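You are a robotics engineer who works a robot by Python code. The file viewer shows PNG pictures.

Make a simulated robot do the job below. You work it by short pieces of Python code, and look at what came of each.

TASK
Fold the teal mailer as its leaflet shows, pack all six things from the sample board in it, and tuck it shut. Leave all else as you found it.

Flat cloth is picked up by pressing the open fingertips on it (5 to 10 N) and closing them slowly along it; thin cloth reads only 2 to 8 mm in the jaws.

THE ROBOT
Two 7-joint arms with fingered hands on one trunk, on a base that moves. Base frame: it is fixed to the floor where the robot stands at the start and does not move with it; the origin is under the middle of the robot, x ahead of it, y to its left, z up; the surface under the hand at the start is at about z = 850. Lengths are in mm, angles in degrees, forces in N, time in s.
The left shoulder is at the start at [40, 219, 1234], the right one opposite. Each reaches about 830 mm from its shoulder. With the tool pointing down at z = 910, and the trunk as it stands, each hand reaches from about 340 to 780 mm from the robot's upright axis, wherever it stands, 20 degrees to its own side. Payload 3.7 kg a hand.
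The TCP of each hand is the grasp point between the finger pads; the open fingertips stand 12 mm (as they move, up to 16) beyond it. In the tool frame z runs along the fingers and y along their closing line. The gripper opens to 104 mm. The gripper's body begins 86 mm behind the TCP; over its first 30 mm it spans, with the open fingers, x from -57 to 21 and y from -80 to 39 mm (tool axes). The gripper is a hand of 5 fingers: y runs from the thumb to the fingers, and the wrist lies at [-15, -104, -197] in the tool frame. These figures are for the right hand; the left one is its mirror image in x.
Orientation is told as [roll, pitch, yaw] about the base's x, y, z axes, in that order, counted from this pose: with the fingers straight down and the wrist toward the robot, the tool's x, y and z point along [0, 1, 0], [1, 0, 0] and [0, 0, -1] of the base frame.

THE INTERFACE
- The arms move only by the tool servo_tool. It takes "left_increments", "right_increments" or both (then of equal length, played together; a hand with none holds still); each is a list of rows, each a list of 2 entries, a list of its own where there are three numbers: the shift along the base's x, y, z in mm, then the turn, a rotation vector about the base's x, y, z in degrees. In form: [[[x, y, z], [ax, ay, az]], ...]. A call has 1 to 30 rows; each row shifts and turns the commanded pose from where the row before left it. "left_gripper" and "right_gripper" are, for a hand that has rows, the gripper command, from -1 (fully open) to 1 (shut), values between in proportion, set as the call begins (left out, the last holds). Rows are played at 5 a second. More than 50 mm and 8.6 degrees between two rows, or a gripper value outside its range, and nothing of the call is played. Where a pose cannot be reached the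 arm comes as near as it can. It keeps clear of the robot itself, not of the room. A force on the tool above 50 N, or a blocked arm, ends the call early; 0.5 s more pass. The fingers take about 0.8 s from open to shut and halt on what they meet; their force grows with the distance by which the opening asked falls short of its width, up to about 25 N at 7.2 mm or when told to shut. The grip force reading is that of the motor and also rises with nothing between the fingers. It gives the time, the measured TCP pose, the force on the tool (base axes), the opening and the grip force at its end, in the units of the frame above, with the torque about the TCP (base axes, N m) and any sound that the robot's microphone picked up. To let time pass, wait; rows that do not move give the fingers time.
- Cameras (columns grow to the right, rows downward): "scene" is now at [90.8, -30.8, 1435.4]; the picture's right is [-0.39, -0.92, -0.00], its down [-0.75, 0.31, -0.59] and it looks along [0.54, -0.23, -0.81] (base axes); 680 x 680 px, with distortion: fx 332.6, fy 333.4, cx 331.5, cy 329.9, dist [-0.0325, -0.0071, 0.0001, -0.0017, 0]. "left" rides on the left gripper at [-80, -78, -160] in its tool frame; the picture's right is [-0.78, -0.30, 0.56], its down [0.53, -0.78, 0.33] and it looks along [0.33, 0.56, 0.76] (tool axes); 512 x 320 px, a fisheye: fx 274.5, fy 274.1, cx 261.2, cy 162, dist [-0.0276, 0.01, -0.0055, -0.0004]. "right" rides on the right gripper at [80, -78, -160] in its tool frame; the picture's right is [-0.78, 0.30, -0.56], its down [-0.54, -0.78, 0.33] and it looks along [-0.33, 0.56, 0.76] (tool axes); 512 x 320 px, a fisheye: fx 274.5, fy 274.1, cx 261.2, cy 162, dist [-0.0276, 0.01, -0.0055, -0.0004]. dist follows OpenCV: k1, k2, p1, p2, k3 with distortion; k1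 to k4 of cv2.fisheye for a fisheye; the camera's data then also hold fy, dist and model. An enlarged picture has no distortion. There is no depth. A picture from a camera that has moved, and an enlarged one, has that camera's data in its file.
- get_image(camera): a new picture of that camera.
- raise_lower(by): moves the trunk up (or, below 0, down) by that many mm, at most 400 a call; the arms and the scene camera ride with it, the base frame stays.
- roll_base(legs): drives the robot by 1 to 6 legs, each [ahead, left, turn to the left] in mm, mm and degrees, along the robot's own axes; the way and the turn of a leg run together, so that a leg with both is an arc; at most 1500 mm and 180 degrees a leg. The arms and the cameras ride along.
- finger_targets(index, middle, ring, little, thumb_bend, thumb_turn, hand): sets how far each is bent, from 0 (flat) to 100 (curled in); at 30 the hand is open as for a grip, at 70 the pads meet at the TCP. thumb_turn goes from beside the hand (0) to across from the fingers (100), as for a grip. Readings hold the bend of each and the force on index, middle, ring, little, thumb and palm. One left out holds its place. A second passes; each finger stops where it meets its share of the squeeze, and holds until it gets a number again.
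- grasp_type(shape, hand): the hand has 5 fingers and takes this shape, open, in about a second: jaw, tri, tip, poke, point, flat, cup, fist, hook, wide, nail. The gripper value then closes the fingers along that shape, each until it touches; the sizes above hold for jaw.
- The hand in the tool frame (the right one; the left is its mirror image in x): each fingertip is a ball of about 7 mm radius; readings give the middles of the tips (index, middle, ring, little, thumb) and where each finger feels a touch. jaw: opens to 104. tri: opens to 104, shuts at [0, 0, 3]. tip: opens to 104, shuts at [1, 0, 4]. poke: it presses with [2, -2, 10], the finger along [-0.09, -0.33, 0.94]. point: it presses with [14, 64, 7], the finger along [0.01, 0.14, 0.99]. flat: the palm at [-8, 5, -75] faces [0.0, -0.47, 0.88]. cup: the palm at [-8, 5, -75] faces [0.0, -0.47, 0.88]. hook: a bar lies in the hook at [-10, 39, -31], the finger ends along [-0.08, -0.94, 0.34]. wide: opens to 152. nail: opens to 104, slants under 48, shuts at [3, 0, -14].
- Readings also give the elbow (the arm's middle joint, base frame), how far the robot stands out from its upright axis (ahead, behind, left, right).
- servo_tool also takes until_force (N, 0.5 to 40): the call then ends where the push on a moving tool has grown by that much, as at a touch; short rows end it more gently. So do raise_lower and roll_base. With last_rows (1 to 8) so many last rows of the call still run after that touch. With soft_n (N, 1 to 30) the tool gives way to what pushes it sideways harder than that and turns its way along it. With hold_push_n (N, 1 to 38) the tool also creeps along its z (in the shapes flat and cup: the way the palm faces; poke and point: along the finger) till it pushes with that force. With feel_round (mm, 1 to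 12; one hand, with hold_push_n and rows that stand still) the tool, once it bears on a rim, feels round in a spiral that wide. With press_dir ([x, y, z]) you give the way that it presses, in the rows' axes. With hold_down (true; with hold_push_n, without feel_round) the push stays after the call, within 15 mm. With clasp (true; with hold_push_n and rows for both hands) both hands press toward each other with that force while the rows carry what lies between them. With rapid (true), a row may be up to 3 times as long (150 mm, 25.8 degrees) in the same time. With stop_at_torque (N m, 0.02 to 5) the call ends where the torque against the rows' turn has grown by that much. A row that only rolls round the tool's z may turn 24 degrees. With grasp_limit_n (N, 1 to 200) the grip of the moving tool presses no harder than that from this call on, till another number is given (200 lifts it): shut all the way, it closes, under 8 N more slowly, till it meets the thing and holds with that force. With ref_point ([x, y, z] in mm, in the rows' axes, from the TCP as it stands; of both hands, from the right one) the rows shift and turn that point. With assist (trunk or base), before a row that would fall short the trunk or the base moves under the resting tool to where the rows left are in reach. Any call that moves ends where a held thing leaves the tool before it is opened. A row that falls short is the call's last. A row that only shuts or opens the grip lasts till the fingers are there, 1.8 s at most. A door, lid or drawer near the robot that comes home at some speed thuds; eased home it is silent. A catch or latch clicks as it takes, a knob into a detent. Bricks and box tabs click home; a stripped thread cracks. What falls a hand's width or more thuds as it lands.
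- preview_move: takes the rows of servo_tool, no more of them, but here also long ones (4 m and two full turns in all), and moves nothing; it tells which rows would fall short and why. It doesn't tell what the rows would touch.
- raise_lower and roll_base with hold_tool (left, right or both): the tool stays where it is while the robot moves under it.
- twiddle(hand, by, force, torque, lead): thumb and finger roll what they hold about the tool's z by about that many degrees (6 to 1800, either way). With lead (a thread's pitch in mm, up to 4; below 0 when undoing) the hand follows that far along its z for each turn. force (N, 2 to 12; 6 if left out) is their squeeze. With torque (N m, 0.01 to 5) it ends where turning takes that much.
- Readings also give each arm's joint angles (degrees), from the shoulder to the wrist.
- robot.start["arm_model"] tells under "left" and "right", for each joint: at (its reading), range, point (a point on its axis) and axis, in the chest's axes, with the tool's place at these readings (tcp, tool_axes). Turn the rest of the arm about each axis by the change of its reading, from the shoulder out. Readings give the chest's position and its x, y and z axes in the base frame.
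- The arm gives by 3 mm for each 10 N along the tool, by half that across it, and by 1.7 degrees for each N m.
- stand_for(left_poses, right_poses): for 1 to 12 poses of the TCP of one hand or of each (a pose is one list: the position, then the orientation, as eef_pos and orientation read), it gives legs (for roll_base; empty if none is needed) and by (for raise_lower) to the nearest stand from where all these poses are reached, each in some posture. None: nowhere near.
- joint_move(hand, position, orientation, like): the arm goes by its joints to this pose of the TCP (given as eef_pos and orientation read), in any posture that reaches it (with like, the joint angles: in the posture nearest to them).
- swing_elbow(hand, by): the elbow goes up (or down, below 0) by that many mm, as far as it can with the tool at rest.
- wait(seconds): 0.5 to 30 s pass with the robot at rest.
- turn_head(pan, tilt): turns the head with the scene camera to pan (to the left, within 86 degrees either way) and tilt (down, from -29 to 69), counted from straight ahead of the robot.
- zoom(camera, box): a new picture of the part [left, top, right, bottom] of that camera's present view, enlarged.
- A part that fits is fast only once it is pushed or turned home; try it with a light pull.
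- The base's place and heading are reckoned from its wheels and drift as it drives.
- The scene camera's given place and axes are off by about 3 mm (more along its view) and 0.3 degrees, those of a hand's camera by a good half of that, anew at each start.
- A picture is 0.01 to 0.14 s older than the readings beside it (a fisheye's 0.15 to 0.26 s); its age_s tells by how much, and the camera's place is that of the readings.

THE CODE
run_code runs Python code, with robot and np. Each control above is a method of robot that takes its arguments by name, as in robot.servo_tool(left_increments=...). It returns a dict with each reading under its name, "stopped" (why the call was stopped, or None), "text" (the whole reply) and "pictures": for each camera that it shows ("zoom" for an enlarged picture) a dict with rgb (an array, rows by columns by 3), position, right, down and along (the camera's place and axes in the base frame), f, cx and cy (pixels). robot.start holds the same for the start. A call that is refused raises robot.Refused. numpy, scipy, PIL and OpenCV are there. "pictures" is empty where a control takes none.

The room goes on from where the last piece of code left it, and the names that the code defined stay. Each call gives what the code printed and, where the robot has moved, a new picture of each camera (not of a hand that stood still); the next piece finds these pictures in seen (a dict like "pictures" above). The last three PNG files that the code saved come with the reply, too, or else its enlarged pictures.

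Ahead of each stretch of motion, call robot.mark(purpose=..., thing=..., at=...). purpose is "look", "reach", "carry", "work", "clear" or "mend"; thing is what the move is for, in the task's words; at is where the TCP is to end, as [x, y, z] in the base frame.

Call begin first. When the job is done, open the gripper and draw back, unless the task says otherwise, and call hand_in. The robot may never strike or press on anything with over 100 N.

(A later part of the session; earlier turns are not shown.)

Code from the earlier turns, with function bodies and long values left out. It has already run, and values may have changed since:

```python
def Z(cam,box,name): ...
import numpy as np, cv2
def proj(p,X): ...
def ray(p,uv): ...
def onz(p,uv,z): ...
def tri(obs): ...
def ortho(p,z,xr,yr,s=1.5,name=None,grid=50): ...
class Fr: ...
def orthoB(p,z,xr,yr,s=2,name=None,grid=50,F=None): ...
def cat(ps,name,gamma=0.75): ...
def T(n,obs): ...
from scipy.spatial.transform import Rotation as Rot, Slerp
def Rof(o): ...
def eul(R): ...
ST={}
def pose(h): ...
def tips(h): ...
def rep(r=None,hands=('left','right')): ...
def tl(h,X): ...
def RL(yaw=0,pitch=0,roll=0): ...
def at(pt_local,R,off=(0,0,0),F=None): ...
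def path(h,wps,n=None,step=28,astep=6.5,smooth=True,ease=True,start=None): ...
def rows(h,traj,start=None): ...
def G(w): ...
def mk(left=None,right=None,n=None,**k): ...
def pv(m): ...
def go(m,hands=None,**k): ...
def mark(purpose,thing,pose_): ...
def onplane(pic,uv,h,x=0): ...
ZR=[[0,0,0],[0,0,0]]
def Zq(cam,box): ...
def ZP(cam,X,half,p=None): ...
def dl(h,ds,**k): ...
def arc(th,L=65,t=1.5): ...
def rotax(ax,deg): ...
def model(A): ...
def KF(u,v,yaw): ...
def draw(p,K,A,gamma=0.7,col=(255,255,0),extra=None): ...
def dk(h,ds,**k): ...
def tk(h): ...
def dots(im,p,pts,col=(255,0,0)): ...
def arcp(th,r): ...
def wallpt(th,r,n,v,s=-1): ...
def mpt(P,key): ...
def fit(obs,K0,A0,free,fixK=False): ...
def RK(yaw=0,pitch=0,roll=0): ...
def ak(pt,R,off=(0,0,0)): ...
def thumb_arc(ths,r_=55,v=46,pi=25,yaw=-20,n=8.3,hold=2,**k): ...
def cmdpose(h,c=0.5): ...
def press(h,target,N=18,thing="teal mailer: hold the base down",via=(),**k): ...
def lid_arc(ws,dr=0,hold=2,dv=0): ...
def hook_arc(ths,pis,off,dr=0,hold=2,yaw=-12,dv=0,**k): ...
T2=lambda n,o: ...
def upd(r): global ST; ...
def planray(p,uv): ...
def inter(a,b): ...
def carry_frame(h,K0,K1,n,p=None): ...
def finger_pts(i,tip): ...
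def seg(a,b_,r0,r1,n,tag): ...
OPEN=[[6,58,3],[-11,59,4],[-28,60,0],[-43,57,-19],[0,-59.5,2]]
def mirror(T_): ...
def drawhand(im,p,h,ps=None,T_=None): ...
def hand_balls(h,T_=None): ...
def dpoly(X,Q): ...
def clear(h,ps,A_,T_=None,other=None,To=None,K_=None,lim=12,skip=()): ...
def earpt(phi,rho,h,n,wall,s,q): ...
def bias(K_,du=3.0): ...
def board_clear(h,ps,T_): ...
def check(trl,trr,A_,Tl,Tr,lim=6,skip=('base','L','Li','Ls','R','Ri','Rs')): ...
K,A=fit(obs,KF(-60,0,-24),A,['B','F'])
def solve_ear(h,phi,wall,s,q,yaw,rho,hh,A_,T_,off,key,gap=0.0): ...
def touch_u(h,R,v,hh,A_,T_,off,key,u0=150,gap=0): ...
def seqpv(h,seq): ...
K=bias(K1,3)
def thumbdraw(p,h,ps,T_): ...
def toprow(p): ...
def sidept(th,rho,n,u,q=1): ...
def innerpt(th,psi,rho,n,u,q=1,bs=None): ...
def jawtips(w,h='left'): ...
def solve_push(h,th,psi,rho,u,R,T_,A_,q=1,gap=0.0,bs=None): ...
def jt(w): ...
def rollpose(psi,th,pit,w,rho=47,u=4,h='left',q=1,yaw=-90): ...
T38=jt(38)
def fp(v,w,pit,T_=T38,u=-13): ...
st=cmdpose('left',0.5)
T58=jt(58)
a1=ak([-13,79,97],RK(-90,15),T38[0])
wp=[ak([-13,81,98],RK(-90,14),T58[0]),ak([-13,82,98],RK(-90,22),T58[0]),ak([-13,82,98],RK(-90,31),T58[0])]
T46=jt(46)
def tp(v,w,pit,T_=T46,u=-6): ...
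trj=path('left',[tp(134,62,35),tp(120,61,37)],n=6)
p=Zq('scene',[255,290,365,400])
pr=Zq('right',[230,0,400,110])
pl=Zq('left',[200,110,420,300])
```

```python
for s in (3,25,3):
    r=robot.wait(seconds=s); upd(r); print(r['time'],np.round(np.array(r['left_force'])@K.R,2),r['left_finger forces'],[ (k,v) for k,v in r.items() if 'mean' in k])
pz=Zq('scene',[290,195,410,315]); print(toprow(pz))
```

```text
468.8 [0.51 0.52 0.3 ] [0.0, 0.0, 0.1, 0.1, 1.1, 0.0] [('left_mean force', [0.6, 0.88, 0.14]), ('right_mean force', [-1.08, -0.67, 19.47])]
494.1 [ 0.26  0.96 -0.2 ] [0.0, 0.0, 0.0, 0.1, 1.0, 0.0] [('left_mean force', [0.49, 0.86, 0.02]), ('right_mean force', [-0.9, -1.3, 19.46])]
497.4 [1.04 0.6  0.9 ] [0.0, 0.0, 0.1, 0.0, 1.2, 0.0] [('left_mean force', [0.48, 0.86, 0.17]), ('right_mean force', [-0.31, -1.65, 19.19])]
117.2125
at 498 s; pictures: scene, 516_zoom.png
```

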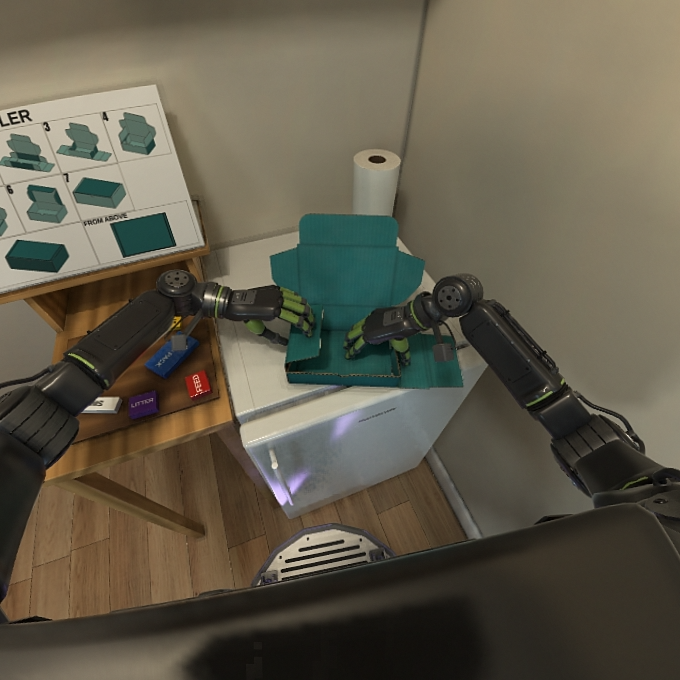

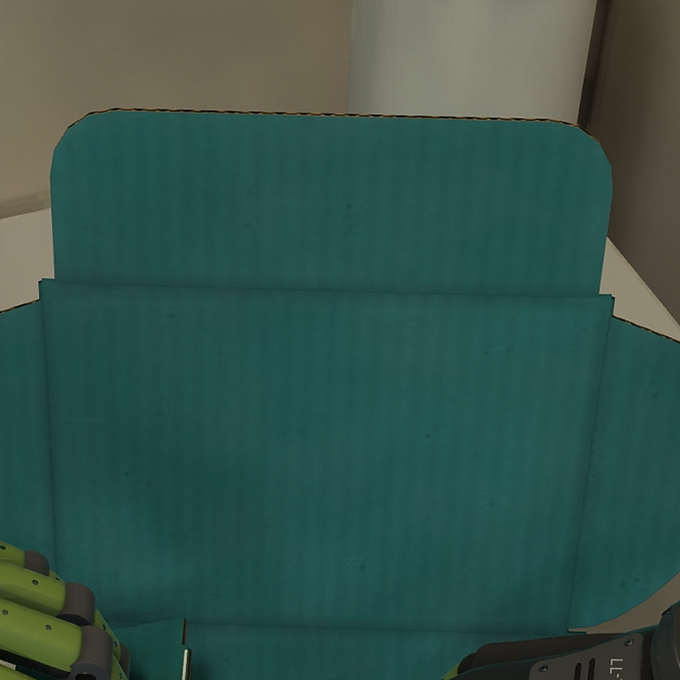

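```python
def rot_about(h,pt,axis,deg,n):
    "rows that turn the tool about a base-frame point"
    p0,R0_=pose(h); out=[]
    for i in range(1,n+1):
        Q=Rot.from_rotvec(np.array(axis)*deg*i/n,degrees=True).as_matrix(); out.append((pt+Q@(p0-pt),Q@R0_))
    return out
th=tips('left')[4]; axU=K.R@np.array([1.,0,0])
trj=rot_about('left',th,axU,24,12)
print(np.round(K.l(trj[-1][0]+trj[-1][1]@np.array(ST['left_fingertips'][0]))))
mark("work","teal mailer: hold it by the left inner wall",trj[8])
r=go({'left_increments':rows('left',trj)},until_force=4); tk('left')
# plan the right hand's way
RO=np.array([-11,58.6,3.9])
wpR=[ak([5,-5,60],RK(82,3),RO),ak([-10,5,105],RK(65,6),RO),ak([-70,18,105],RK(30,12),RO),ak([-105,22,72],RK(8,16),RO),ak([-100,22,50],RK(0,18),RO)]
stR=cmdpose('right'); trR=path('right',wpR,step=24,astep=7,start=stR)
check(None,trR,dict(A,F=77,B=73,L=85,Ls=70,Li=20,BR=88,FR=95),T46,OPEN,skip=('base','R'))
seqpv('right',wpR+[ak([-77,22,50],RK(0,18),RO),ak([-80,0,200],RK(0,18),RO),ak([60,-25,290],RK(0,10),RO),ak([165,-30,275],RK(0,5),RO),ak([150,-30,232],RK(0,0),RO),ak([62,-30,238],RK(0,0),RO)])
```

```text
[-13.  60.  73.]
t 501.4 stopped: stopped in row 10 (left hand): the force on the tool changed by as much as was asked; the commanded pose now lies on the row's line, as far along as the tool got {}
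  >> ["left joints allow a turn about the tool's z of: [100.0, -40.0]", "stopped in row 10 (left hand): the force on the tool changed by as much as was asked; the commanded pose now lies on the row's line, as far along as the tool got"]
left tcp [-37.   95.4  76.1] rpy [  -0.3  -21.5 -112.8] F [-0.4 -0.3  2. ] w 46.6 ff [0.0, 2.0, 0.0, 0.0, 0.1, 0.0] elbow [-149.  465.  254.] q [ 63.  23. -72.  67. 121. -63. -77.]
left K index [-13.4  62.9  83.8] thumb [ -7.2 121.   62. ] F [-0.2 -0.5  2. ]
0 R [ -8. -67.  16.] {'FR': ('thumb1', 4)}
right hand would fall short: row 8, 9, 10, 11 (row 8: the arm would meet the robot's body; short by 158.0 mm and 7.0 degrees; another posture of the arm reaches the last pose; with assist the robot looks for a place from which the rows are in reach)
at 502 s; pictures: scene, left
```

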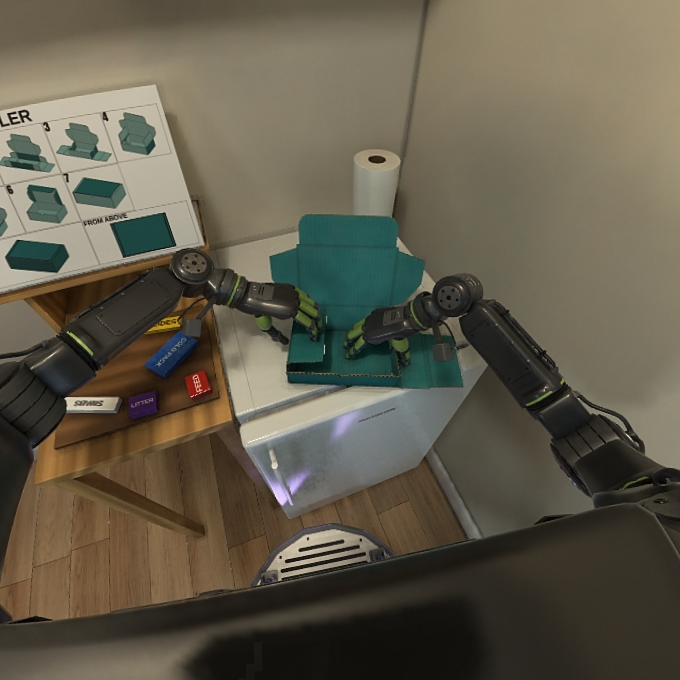

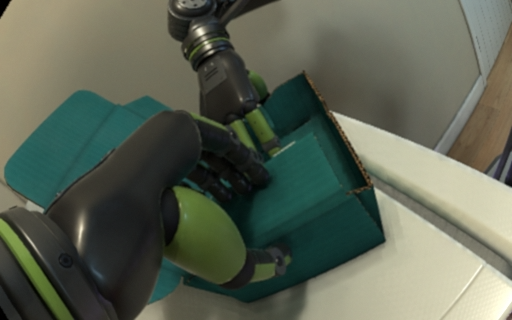

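```python
pushF=ak([-77,22,50],RK(0,18),RO)
for tail in ([ak([-85,10,100],RK(5,18),RO),ak([10,-40,150],RK(10,18),RO),ak([90,-45,265],RK(10,18),RO),ak([168,-40,272],RK(5,15),RO),ak([152,-35,232],RK(0,10),RO),ak([62,-35,238],RK(0,5),RO)],
             [ak([-85,10,100],RK(5,18),RO),ak([10,-60,150],RK(20,25),RO),ak([90,-65,265],RK(20,30),RO),ak([168,-60,272],RK(10,30),RO),ak([152,-55,232],RK(0,25),RO),ak([62,-55,238],RK(0,20),RO)],
             [ak([-85,10,100],RK(5,18),RO),ak([10,-60,150],RK(10,18,25),RO),ak([90,-65,265],RK(0,10,45),RO),ak([168,-60,272],RK(0,5,50),RO),ak([152,-55,232],RK(0,0,50),RO),ak([62,-55,238],RK(0,0,50),RO)]):
    seqpv('right',wpR+[pushF]+tail)
```

```text
every row is in reach
every row is in reach
every row is in reach
at 505 s; pictures: scene
```

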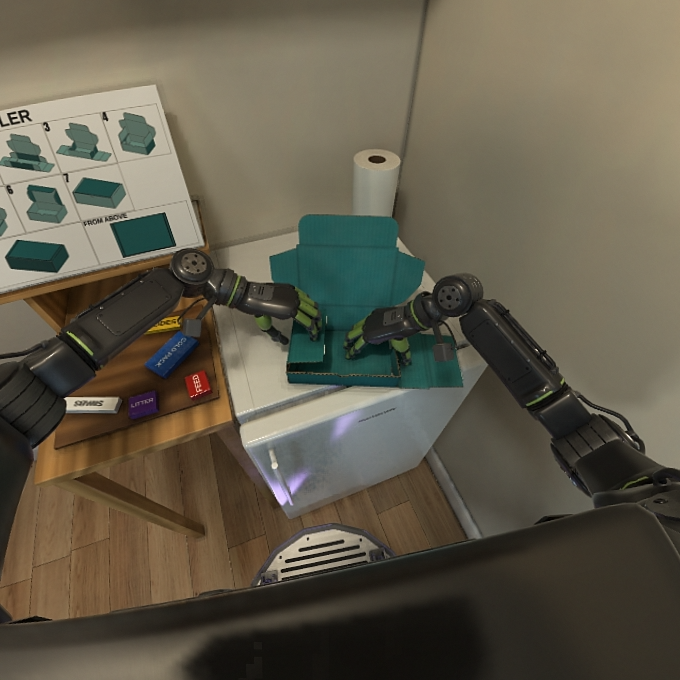

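```python
r=dk('left',[[0,0,-1.2],[0,0,-1.2],[0,0,0]]); tk('left')
stR=cmdpose('right'); trR=path('right',wpR,step=26,astep=7.5,start=stR)
mark("reach","teal mailer: front wall, to stand it upright",trR[-1])
r=go({'right_increments':rows('right',trR,start=stR)}); tk('right'); tk('left')
p=Zq('scene',[255,290,425,410]); cat([draw(p,bias(K,-3),dict(A,F=77,B=73,L=86,Ls=70,Li=20)),robot.get_image(camera='right')['pictures']['right']],'a.png')
```

```text
t 508.3 stopped: None {}
  >> ["left joints allow a turn about the tool's z of: [90.0, -40.0]"]
left tcp [-36.   94.7  76.4] rpy [  -0.5  -21.5 -112.9] F [ 0.1 -0.5  3.2] w 46.8 ff [0.0, 3.0, 0.0, 0.0, 0.1, 0.0] elbow [-149.  465.  254.] q [ 62.  23. -72.  67. 121. -63. -77.]
left K index [-12.3  62.7  84.2] thumb [ -6.  120.7  62.3] F [ 0.3 -0.4  3.2]
t 513.3 stopped: None {}
  >> ["right joints allow a turn about the tool's z of: [20.0, -340.0]"]
right tcp [-200.    97.8   37.6] rpy [  0.5 -16.7 -22.9] F [-0.2 -0.2 -0.1] w 104.0 ff [0.0, 0.0, 0.1, 0.0, 0.0, 0.0] elbow [-555.  -27.   68.] q [ -9.   5. -52. 130. -50. -88.  51.]
right K index [-101.    37.9   52.1] thumb [-215.5   31.5   18.5] F [-0.1 -0.3 -0.1]
left K index [-12.7  61.8  83.1] thumb [ -6.6 119.8  61.2] F [-1.7 -0.2  3.1]
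at 513 s; pictures: scene, right, a.png
```

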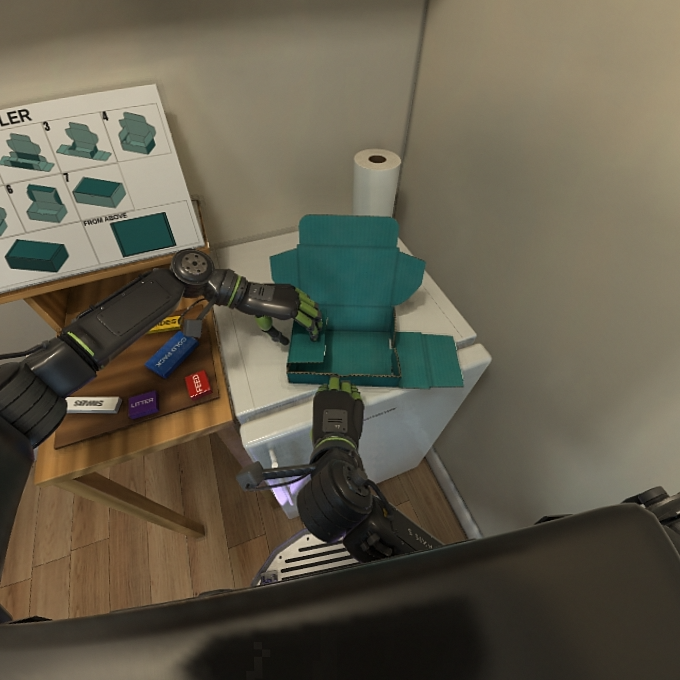

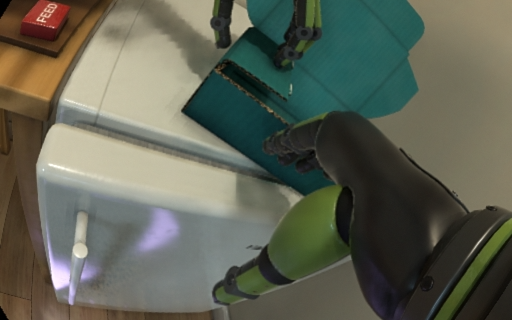

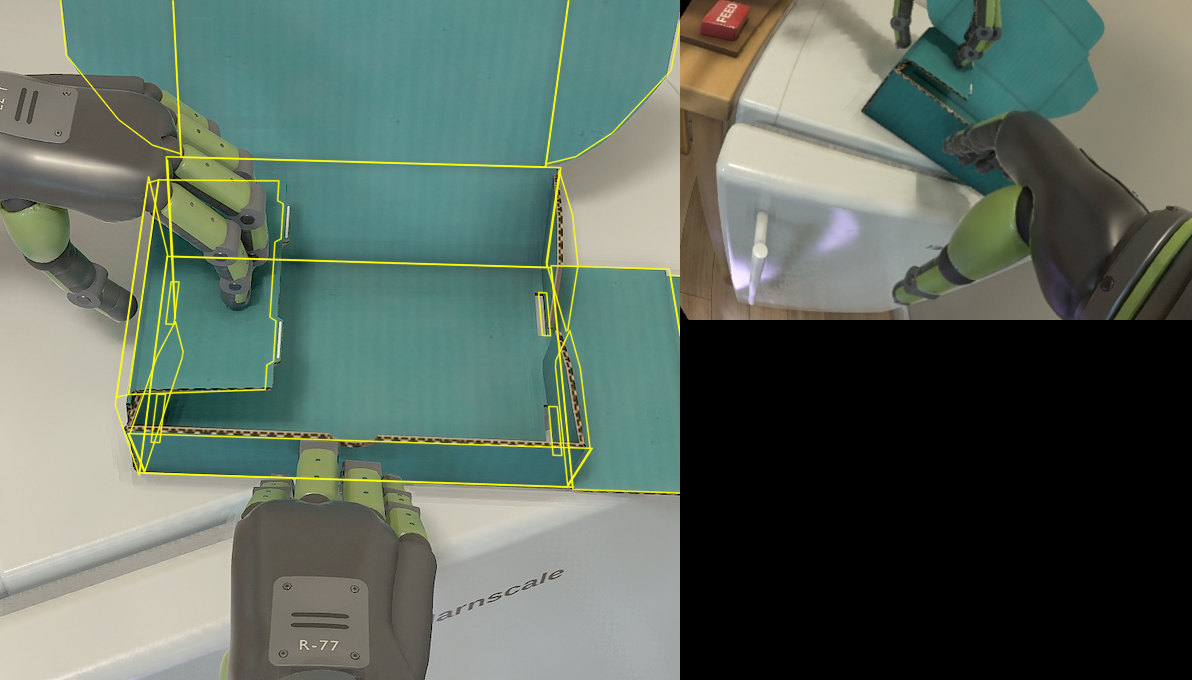

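```python
mark("work","teal mailer: stand the front wall upright",pushF)
r=dk('right',[[7,0,0],[7,0,0],[5,0,0],[3,0,0],[2,0,0],[0,0,0],[0,0,0]]); tk('right'); tk('left')
p=Zq('scene',[255,290,425,410]); cat([draw(p,bias(K,-3),dict(A,F=90,B=73,L=90,Ls=70,Li=15)),Zq('right',[170,20,330,140])],'a.png')
```

```text
t 515.1 stopped: None {}
  >> ["right joints allow a turn about the tool's z of: [30.0, -330.0]"]
right tcp [-176.8   87.6   36.6] rpy [  0.6 -16.7 -22.8] F [-0.3 -0.2  0. ] w 103.7 ff [0.0, 1.0, 0.0, 0.0, 0.0, 0.0] elbow [-525.  -45.   67.] q [ -3.   8. -52. 128. -44. -90.  53.]
right K index [-75.6  37.7  51.1] thumb [-190.2   31.1   17.5] F [-0.2 -0.3  0. ]
left K index [-12.   63.6  83.2] thumb [ -6.  121.7  61.4] F [1.3 0.3 2.5]
at 515 s; pictures: scene, right, a.png
```

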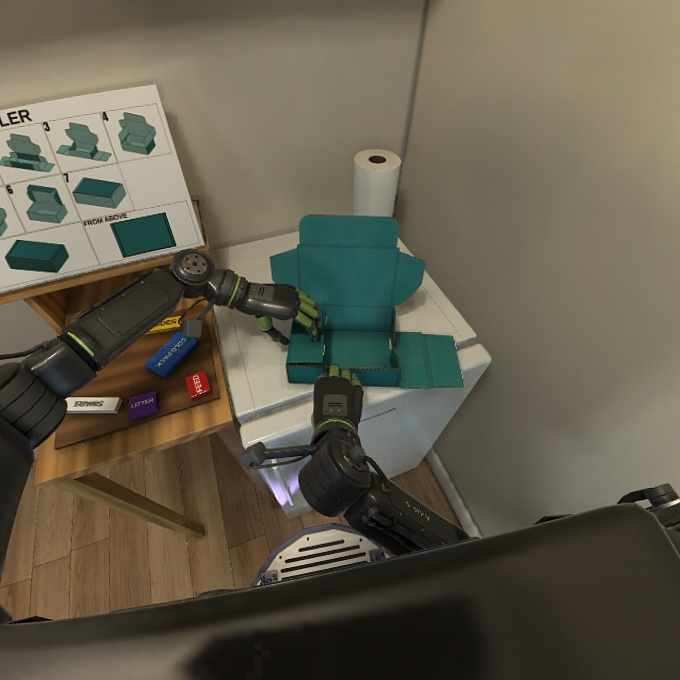

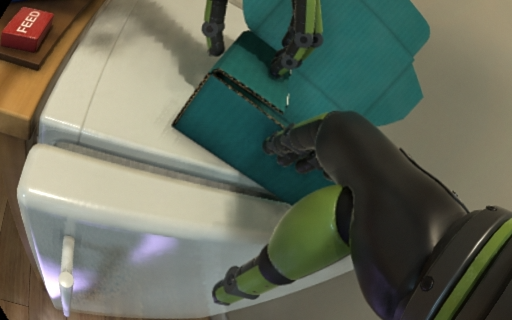

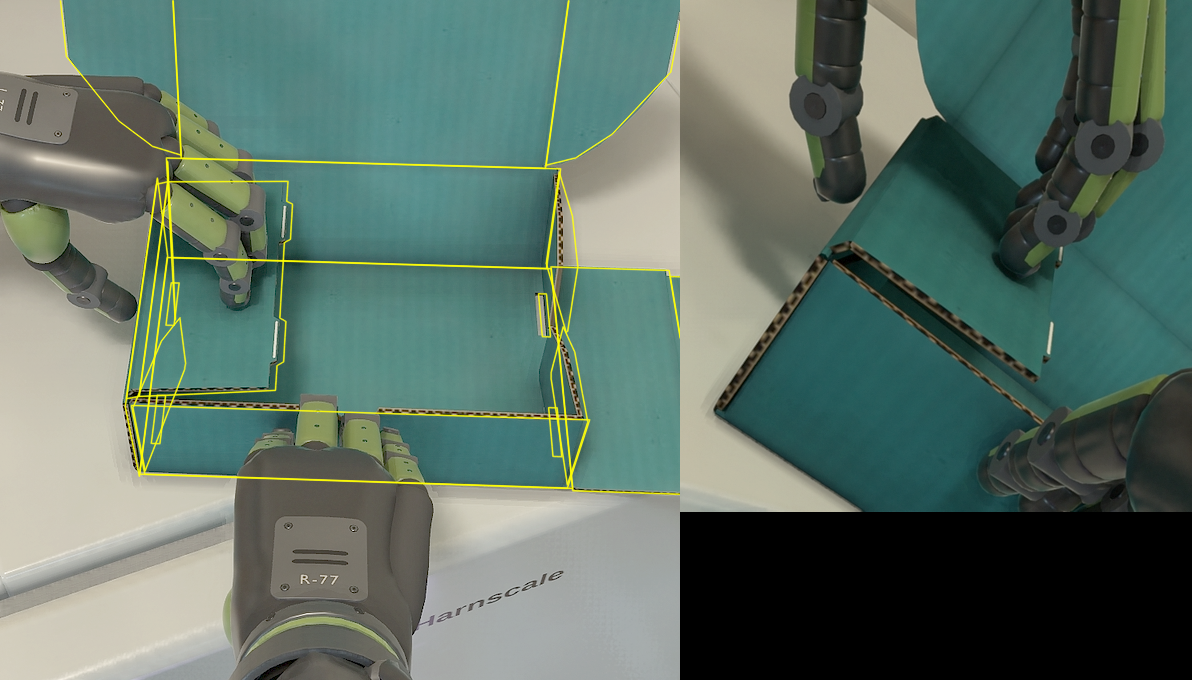

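```python
A.update(F=82,B=72,lid=1.5,L=88,Ls=65,Li=19,FR=97,BR=92)
top=model(A)['tuck'][3:5].mean(0); print(top)
pz=Zq('scene',[290,195,410,315]); print(toprow(pz),proj(pz,bias(K,-3).w(top)))
wpR=[ak([-88,18,62],RK(2,18),RO),ak([-80,5,105],RK(5,18),RO),ak([10,-35,160],RK(10,18),RO),ak([85,-40,265],RK(10,16),RO),ak([135,-35,282],RK(5,13),RO),ak([166,-30,270],RK(2,10),RO),ak([160,-30,232],RK(0,8),RO)]
trR=path('right',wpR,step=28,astep=7)
check(None,trR,A,T46,OPEN,skip=('base','R'),lim=8)
m={'right_increments':rows('right',trR)}; pv(m)
```

```text
[143.40225542   0.         248.79970857]
122.525 [336.52427788 107.39035214]
0 R [-145.   27.   46.] {'F': ('ring3', 1)}
1 R [-145.   25.   58.] {'F': ('middle3', 3)}
20 R [101. -19. 228.] {'tuck': ('index2', 0)}
21 rows: every row is in reach
right fingertips at the last pose, as now bent (base frame): [[561.0, -262.0, 1083.0], [552.0, -277.0, 1082.0], [545.0, -291.0, 1086.0], [531.0, -301.0, 1104.0], [455.0, -208.0, 1067.0]]
at 515 s; pictures: scene, 534_zoom.png
```

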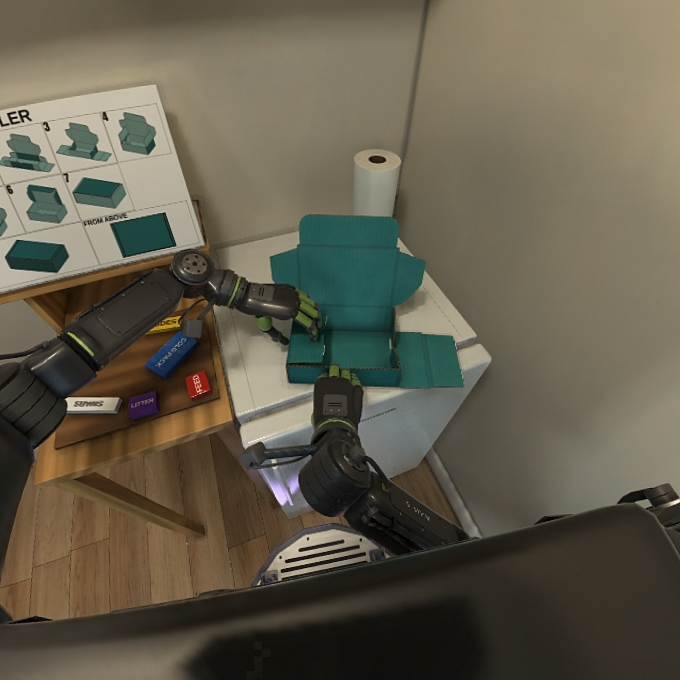

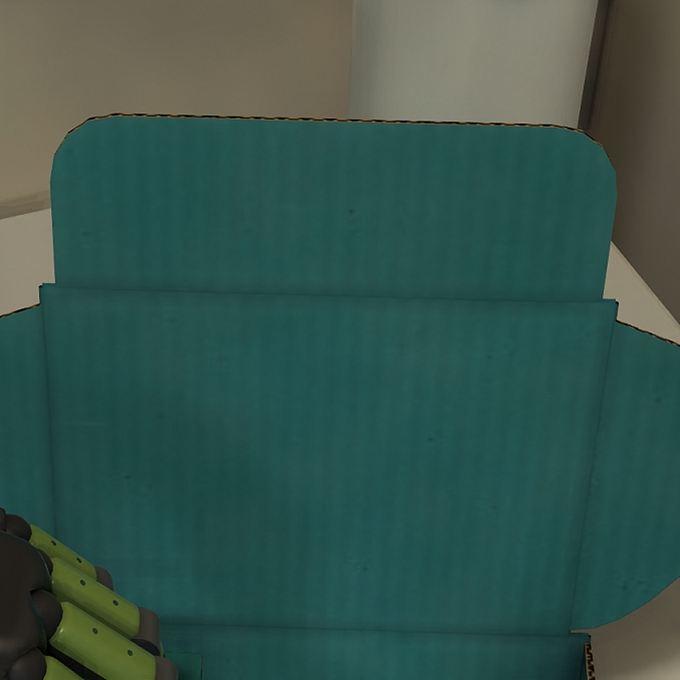

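```python
wpR[-2]=ak([162,-30,272],RK(2,8),RO); wpR[-1]=ak([157,-30,236],RK(0,3),RO)
trR=path('right',wpR,step=28,astep=7)
mark("reach","teal mailer: top edge of the lid, to stand the back wall upright",trR[-1])
r=go({'right_increments':rows('right',trR)}); tk('right'); tk('left')
pr=robot.get_image(camera='right')['pictures']['right']; p=Zq('scene',[235,180,455,400])
cat([draw(p,bias(K,-3),dict(A,B=74)),draw(pr,K,dict(A,B=74))],'a.png',1)
```

```text
t 519.7 stopped: None {}
  >> ["right joints allow a turn about the tool's z of: [10.0, -150.0]"]
right tcp [ 15.5 -48.  234.9] rpy [ -0.2  -3.2 -22.8] F [-0.8  0.7  0.6] w 103.7 ff [0.0, 0.0, 0.1, 0.0, 0.0, 0.0] elbow [-270. -129.  217.] q [  54.   13.  -28.  101.   12. -112.   38.]
right K index [156.1 -12.6 235.5] thumb [ 36.9 -19.2 229.6] F [-1.   0.3  0.6]
left K index [-11.9  63.2  83.1] thumb [ -5.8 121.2  61.2] F [0.9 0.2 2.4]
at 520 s; pictures: scene, right, a.png
```

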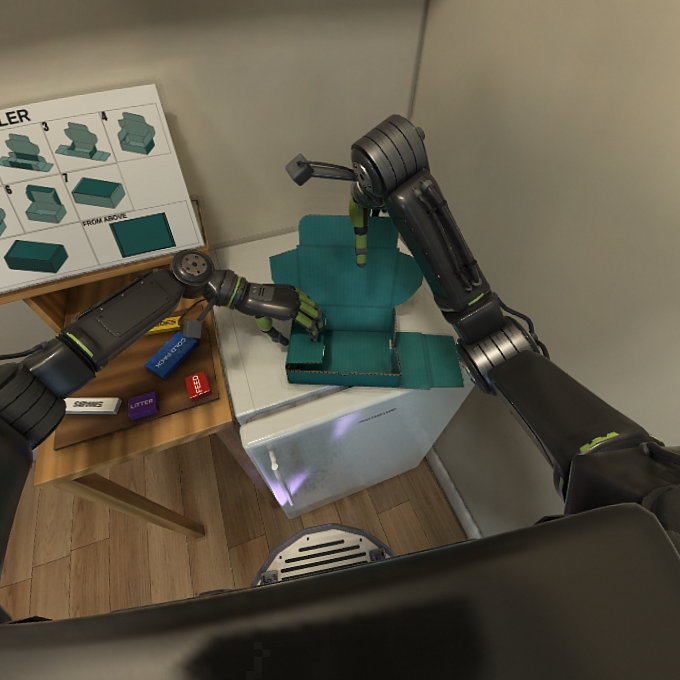

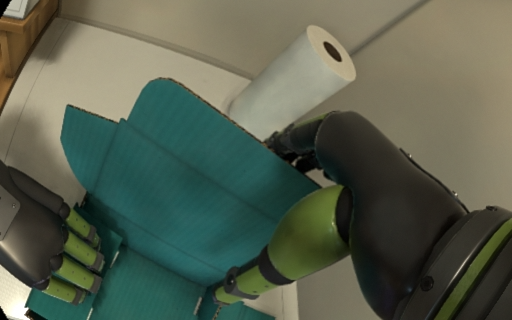

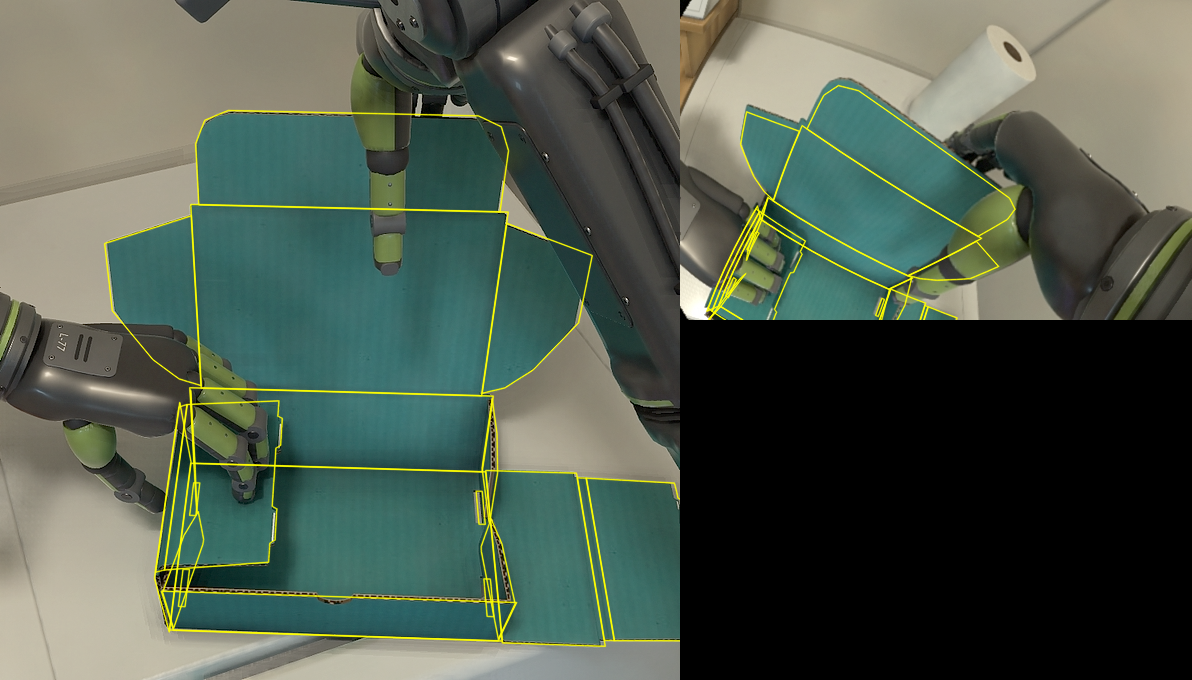

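```python
endR=ak([60,-19,243],RK(0,1))
trR=path('right',[ak([82,-19,240],RK(0,3)),endR],n=6)
m={'right_increments':rows('right',trR)+[ZR]*2}; pv(m)
print(clear('left',pose('left'),dict(A,B=91,lid=2),ST['left_fingertips'],other=False,lim=15,skip=('L','Li','Ls')))
mark("work","teal mailer: hold the back wall upright by the lid",endR)
r=go(m,right_gripper=G(10)); tk('right'); tk('left')
pr=robot.get_image(camera='right')['pictures']['right']; p=Zq('scene',[235,230,435,410])
cat([draw(p,bias(K,-3),dict(A,B=90,F=84)),draw(pr,K,dict(A,B=90,F=84))],'a.png',1)
```

```text
8 rows: every row is in reach
right fingertips at the last pose, as now bent (base frame): [[526.0, -242.0, 1093.0], [517.0, -257.0, 1092.0], [510.0, -271.0, 1095.0], [498.0, -283.0, 1114.0], [420.0, -187.0, 1092.0]]
{'lid': ('palm', 11), 'DL': ('palm', 10)}
t 522.5 stopped: None {}
  >> ["right joints allow a turn about the tool's z of: [130.0, -170.0]"]
right tcp [-16.9 -32.9 245.6] rpy [  0.4  -1.  -23.1] F [-0.5  0.4  0.4] w 8.1 ff [0.5, 0.0, 0.1, 0.0, 0.3, 0.1] elbow [-272. -167.  248.] q [  60.   21.  -38.  108.   26. -116.   52.]
right K index [ 65.6 -11.5 243.1] thumb [ 48.9 -17.1 243.2] F [-0.6  0.2  0.4]
left K index [-12.2  61.3  82.3] thumb [ -6.2 119.4  60.6] F [-1.5 -0.4  0.6]
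at 523 s; pictures: scene, right, a.png
```

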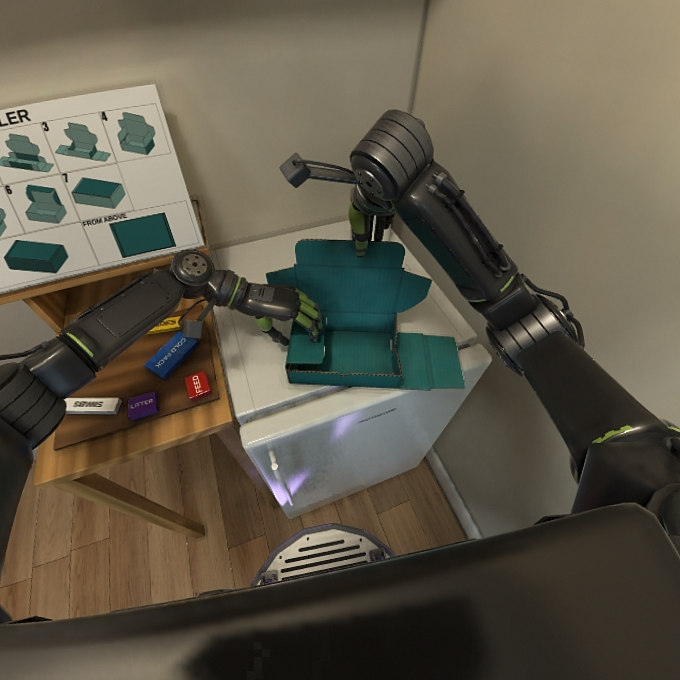

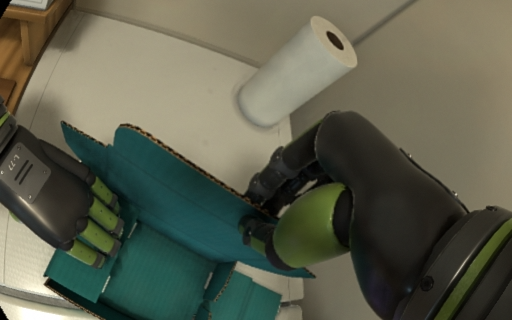

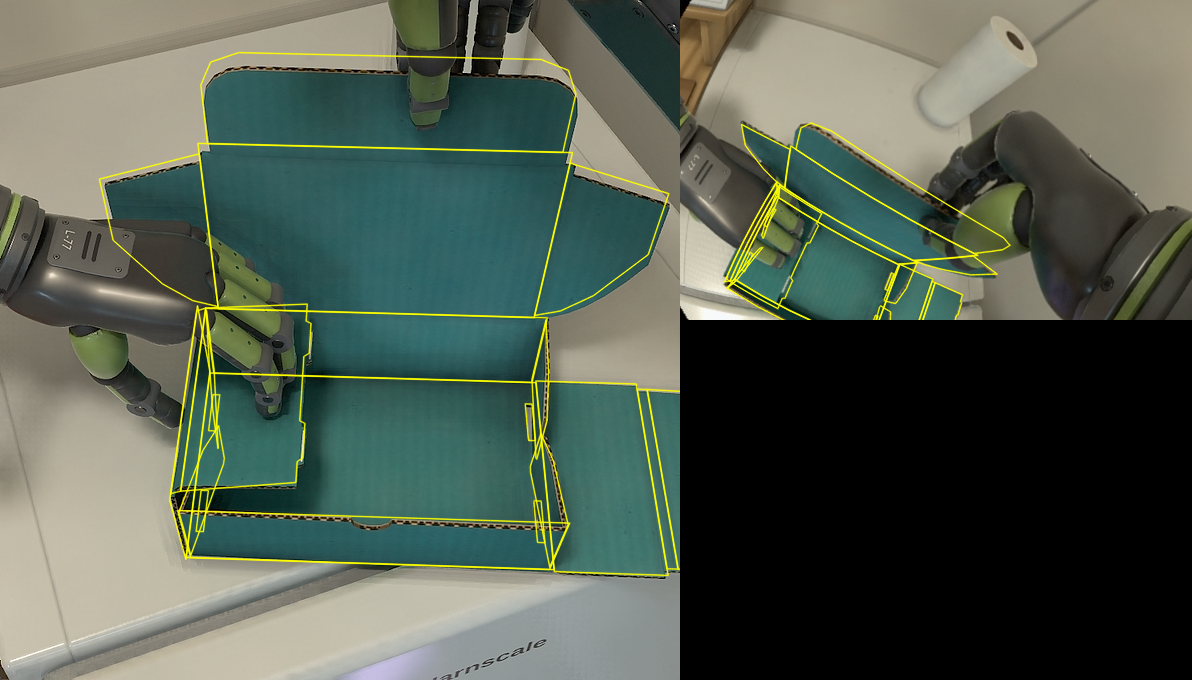

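```python
TL=np.array(ST['left_fingertips'])
wp=[ak([-12.5,v,w],RK(-90,pit),TL[0]) for v,w,pit in((62,73,15),(63,63,8),(64.5,55,3))]
trj=path('left',wp,n=9,ease=False)
mark("work","teal mailer: roll the left inner wall down",trj[-1])
r=go({'left_increments':rows('left',trj)+[ZR]},until_force=9); tk('left'); tk('right')
pr=Zq('right',[20,200,200,320]); p=Zq('scene',[255,290,365,400]); pl=Zq('left',[200,110,420,300])
cat([p,pr,pl],'a.png',0.6)
```

```text
t 523.4 stopped: stopped in row 3 (right hand): the held thing left the tool; the commanded pose is now the measured one {}
  >> ["left joints allow a turn about the tool's z of: [90.0, -40.0]", 'stopped in row 3 (right hand): the held thing left the tool; the commanded pose is now the measured one']
left tcp [-35.3  94.5  72.3] rpy [  -0.4  -20.2 -112.8] F [ 0.  -0.2  0.8] w 46.6 ff [0.0, 0.7, 0.1, 0.1, 0.4, 0.0] elbow [-151.  465.  252.] q [ 63.  23. -73.  68. 120. -63. -76.]
left K index [-11.6  62.5  79.4] thumb [ -5.3 121.1  58.9] F [ 0.1 -0.2  0.8]
right K index [ 74.  -11.5 241.6] thumb [ 48.5 -17.4 242.2] F [-0.3 -0.1  0.1]
at 523 s; pictures: scene, a.png
```

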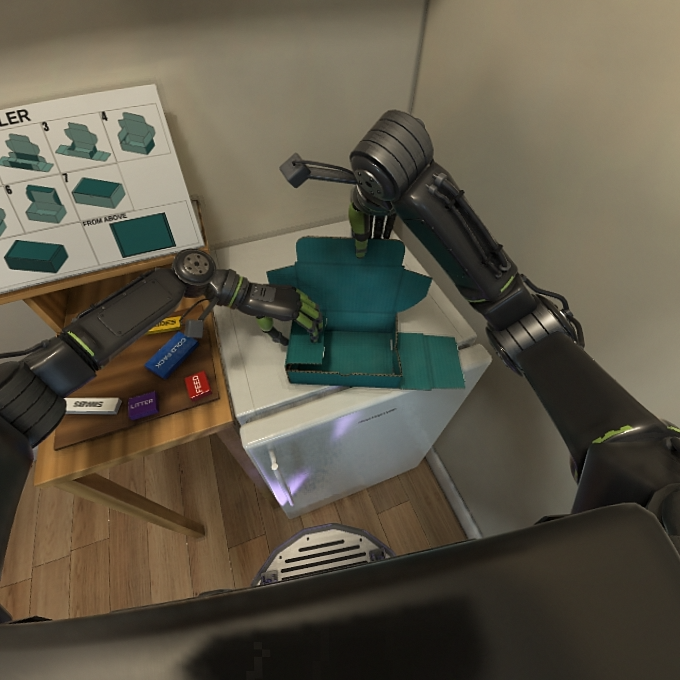

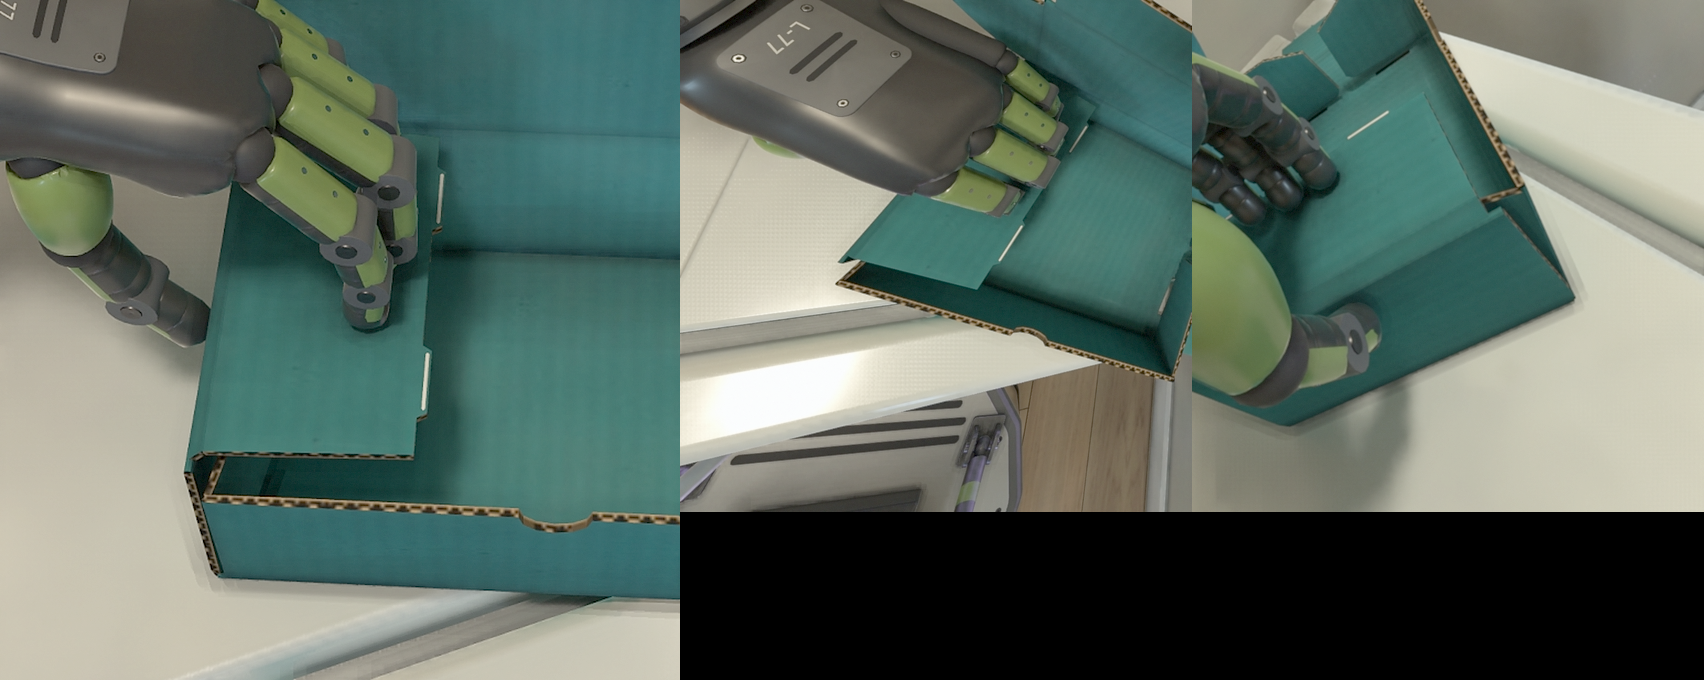

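```python
r=go({'right_increments':[ZR]*2},right_gripper=1,grasp_limit_n=9); tk('right')
TL=np.array(ST['left_fingertips'])
wp=[ak([-12,v,w],RK(-90,pit),TL[0]) for v,w,pit in((62.5,73,15),(63,63,8),(64.5,55,3))]
trj=path('left',wp,n=8,ease=False)
r=go({'left_increments':rows('left',trj)+[ZR]},until_force=9); tk('left'); tk('right')
pr=Zq('right',[20,200,200,320]); p=Zq('scene',[255,290,365,400]); pl=Zq('left',[200,110,420,300])
cat([p,pr,pl],'a.png',0.6)
```

```text
t 525.0 stopped: None {}
  >> ["right joints allow a turn about the tool's z of: [130.0, -170.0]"]
right tcp [-17.2 -33.  245.8] rpy [  0.3  -0.9 -22.9] F [0.4 0.1 0.5] w 0.0 ff [4.8, 1.0, 1.8, 0.9, 8.1, 0.1] elbow [-272. -167.  248.] q [  60.   21.  -38.  108.   26. -116.   52.]
right K index [ 67.1 -12.2 242.1] thumb [ 53.3 -18.4 242.7] F [0.3 0.3 0.5]
t 527.6 stopped: stopped in row 9 (left hand): the force on the tool changed by as much as was asked; the commanded pose now lies on the row's line, as far along as the tool got {}
  >> ["left joints allow a turn about the tool's z of: [60.0, -180.0]", "stopped in row 9 (left hand): the force on the tool changed by as much as was asked; the commanded pose now lies on the row's line, as far along as the tool got"]
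left tcp [-36.3  93.4  65.4] rpy [ 1.000e-01 -4.000e+00 -1.133e+02] F [-1.7 -1.3  2.6] w 44.2 ff [0.1, 3.0, 0.0, 0.0, 0.0, 0.0] elbow [-133.  443.  286.] q [ 70.  20. -81.  72. 107. -62. -62.]
left K index [-12.3  60.4  63.8] thumb [ -4.8 121.9  60.3] F [-1.1 -1.9  2.6]
right K index [ 66.5 -11.9 242.6] thumb [ 53.7 -17.5 243.1] F [0.1 0.3 1. ]
at 528 s; pictures: scene, right, left, a.png
```

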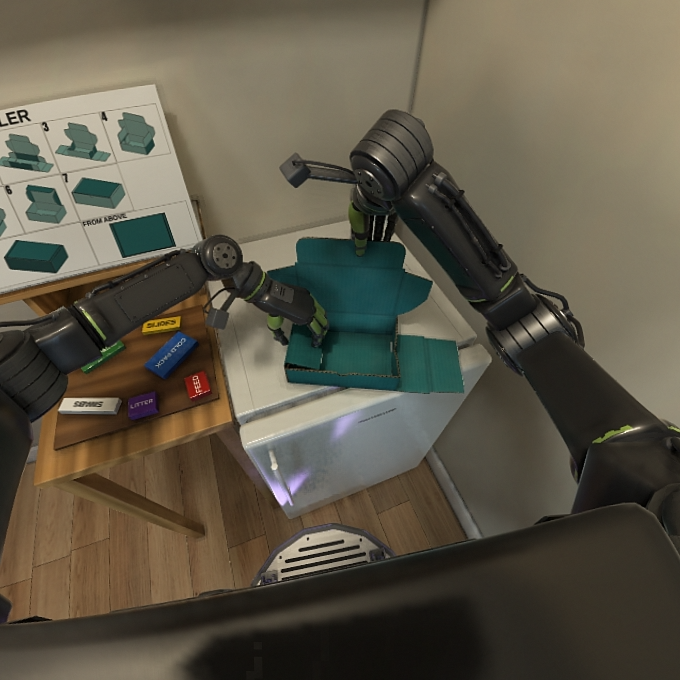

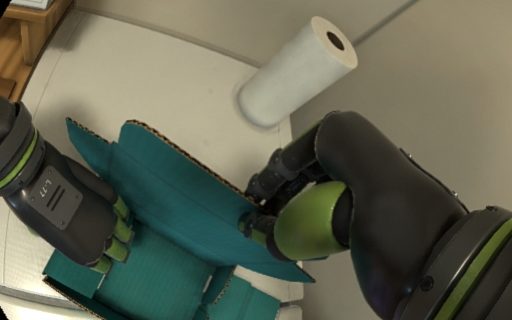

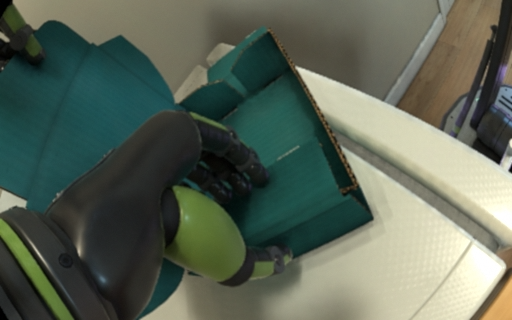

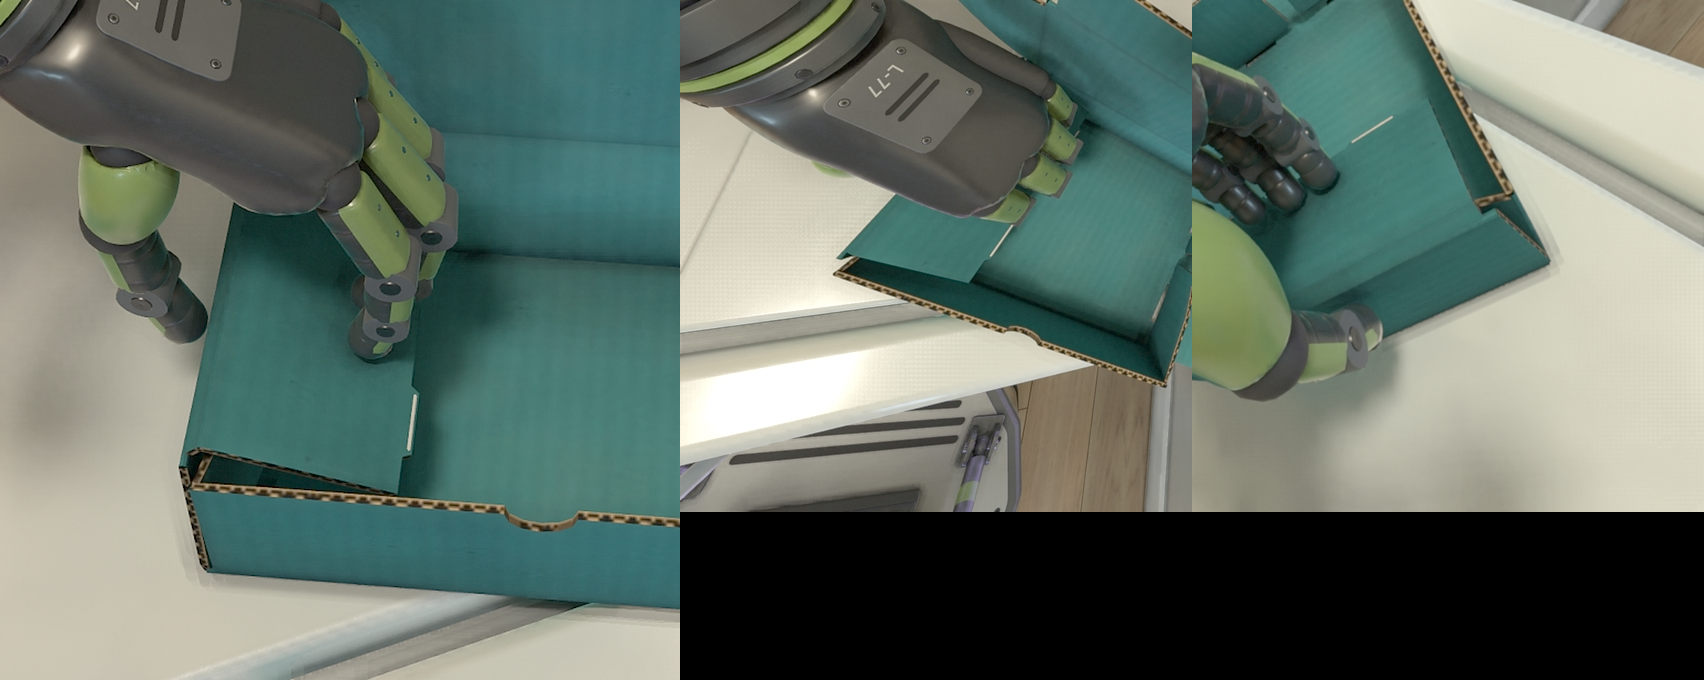

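```python
pw=Zq('scene',[275,300,475,410])
cat([draw(pw,bias(K,-3),dict(A,B=90,F=84,L=88,Ls=55,Li=57)),draw(pr,K,dict(A,B=90,F=84,L=88,Ls=55,Li=57))],'a.png',1)
obs=[(p,(206,571),('L',0)),(p,(181,467),('L',1)),(p,(191,487),('F',2)),(p,(398,494),('Li',1)),(pr,(836-680,274),('F',2)),(pr,(1165-680,383),('F',1)),(pr,(972-680,282),('Li',1)),(pr,(838-680,257),('L',1))]
K1,A1=fit(obs[:4],bias(K,-3),dict(A,L=88,Ls=55,Li=55,F=85),['L','Li','F'],fixK=False)
K1,A1=fit(obs[4:],K,dict(A,L=88,Ls=55,Li=55,F=85),['L','Li'],fixK=False)
```

```text
K [-67.9   8.7 -24.5] {'L': 89.3, 'Li': 58.5, 'F': 83.0} res [0.8 0.7 0.3 0.1]
K [-65.4  10.  -25.9] {'L': 89.1, 'Li': 54.2} res [2.  0.8 1.8 0.8]
at 528 s; pictures: a.png
```

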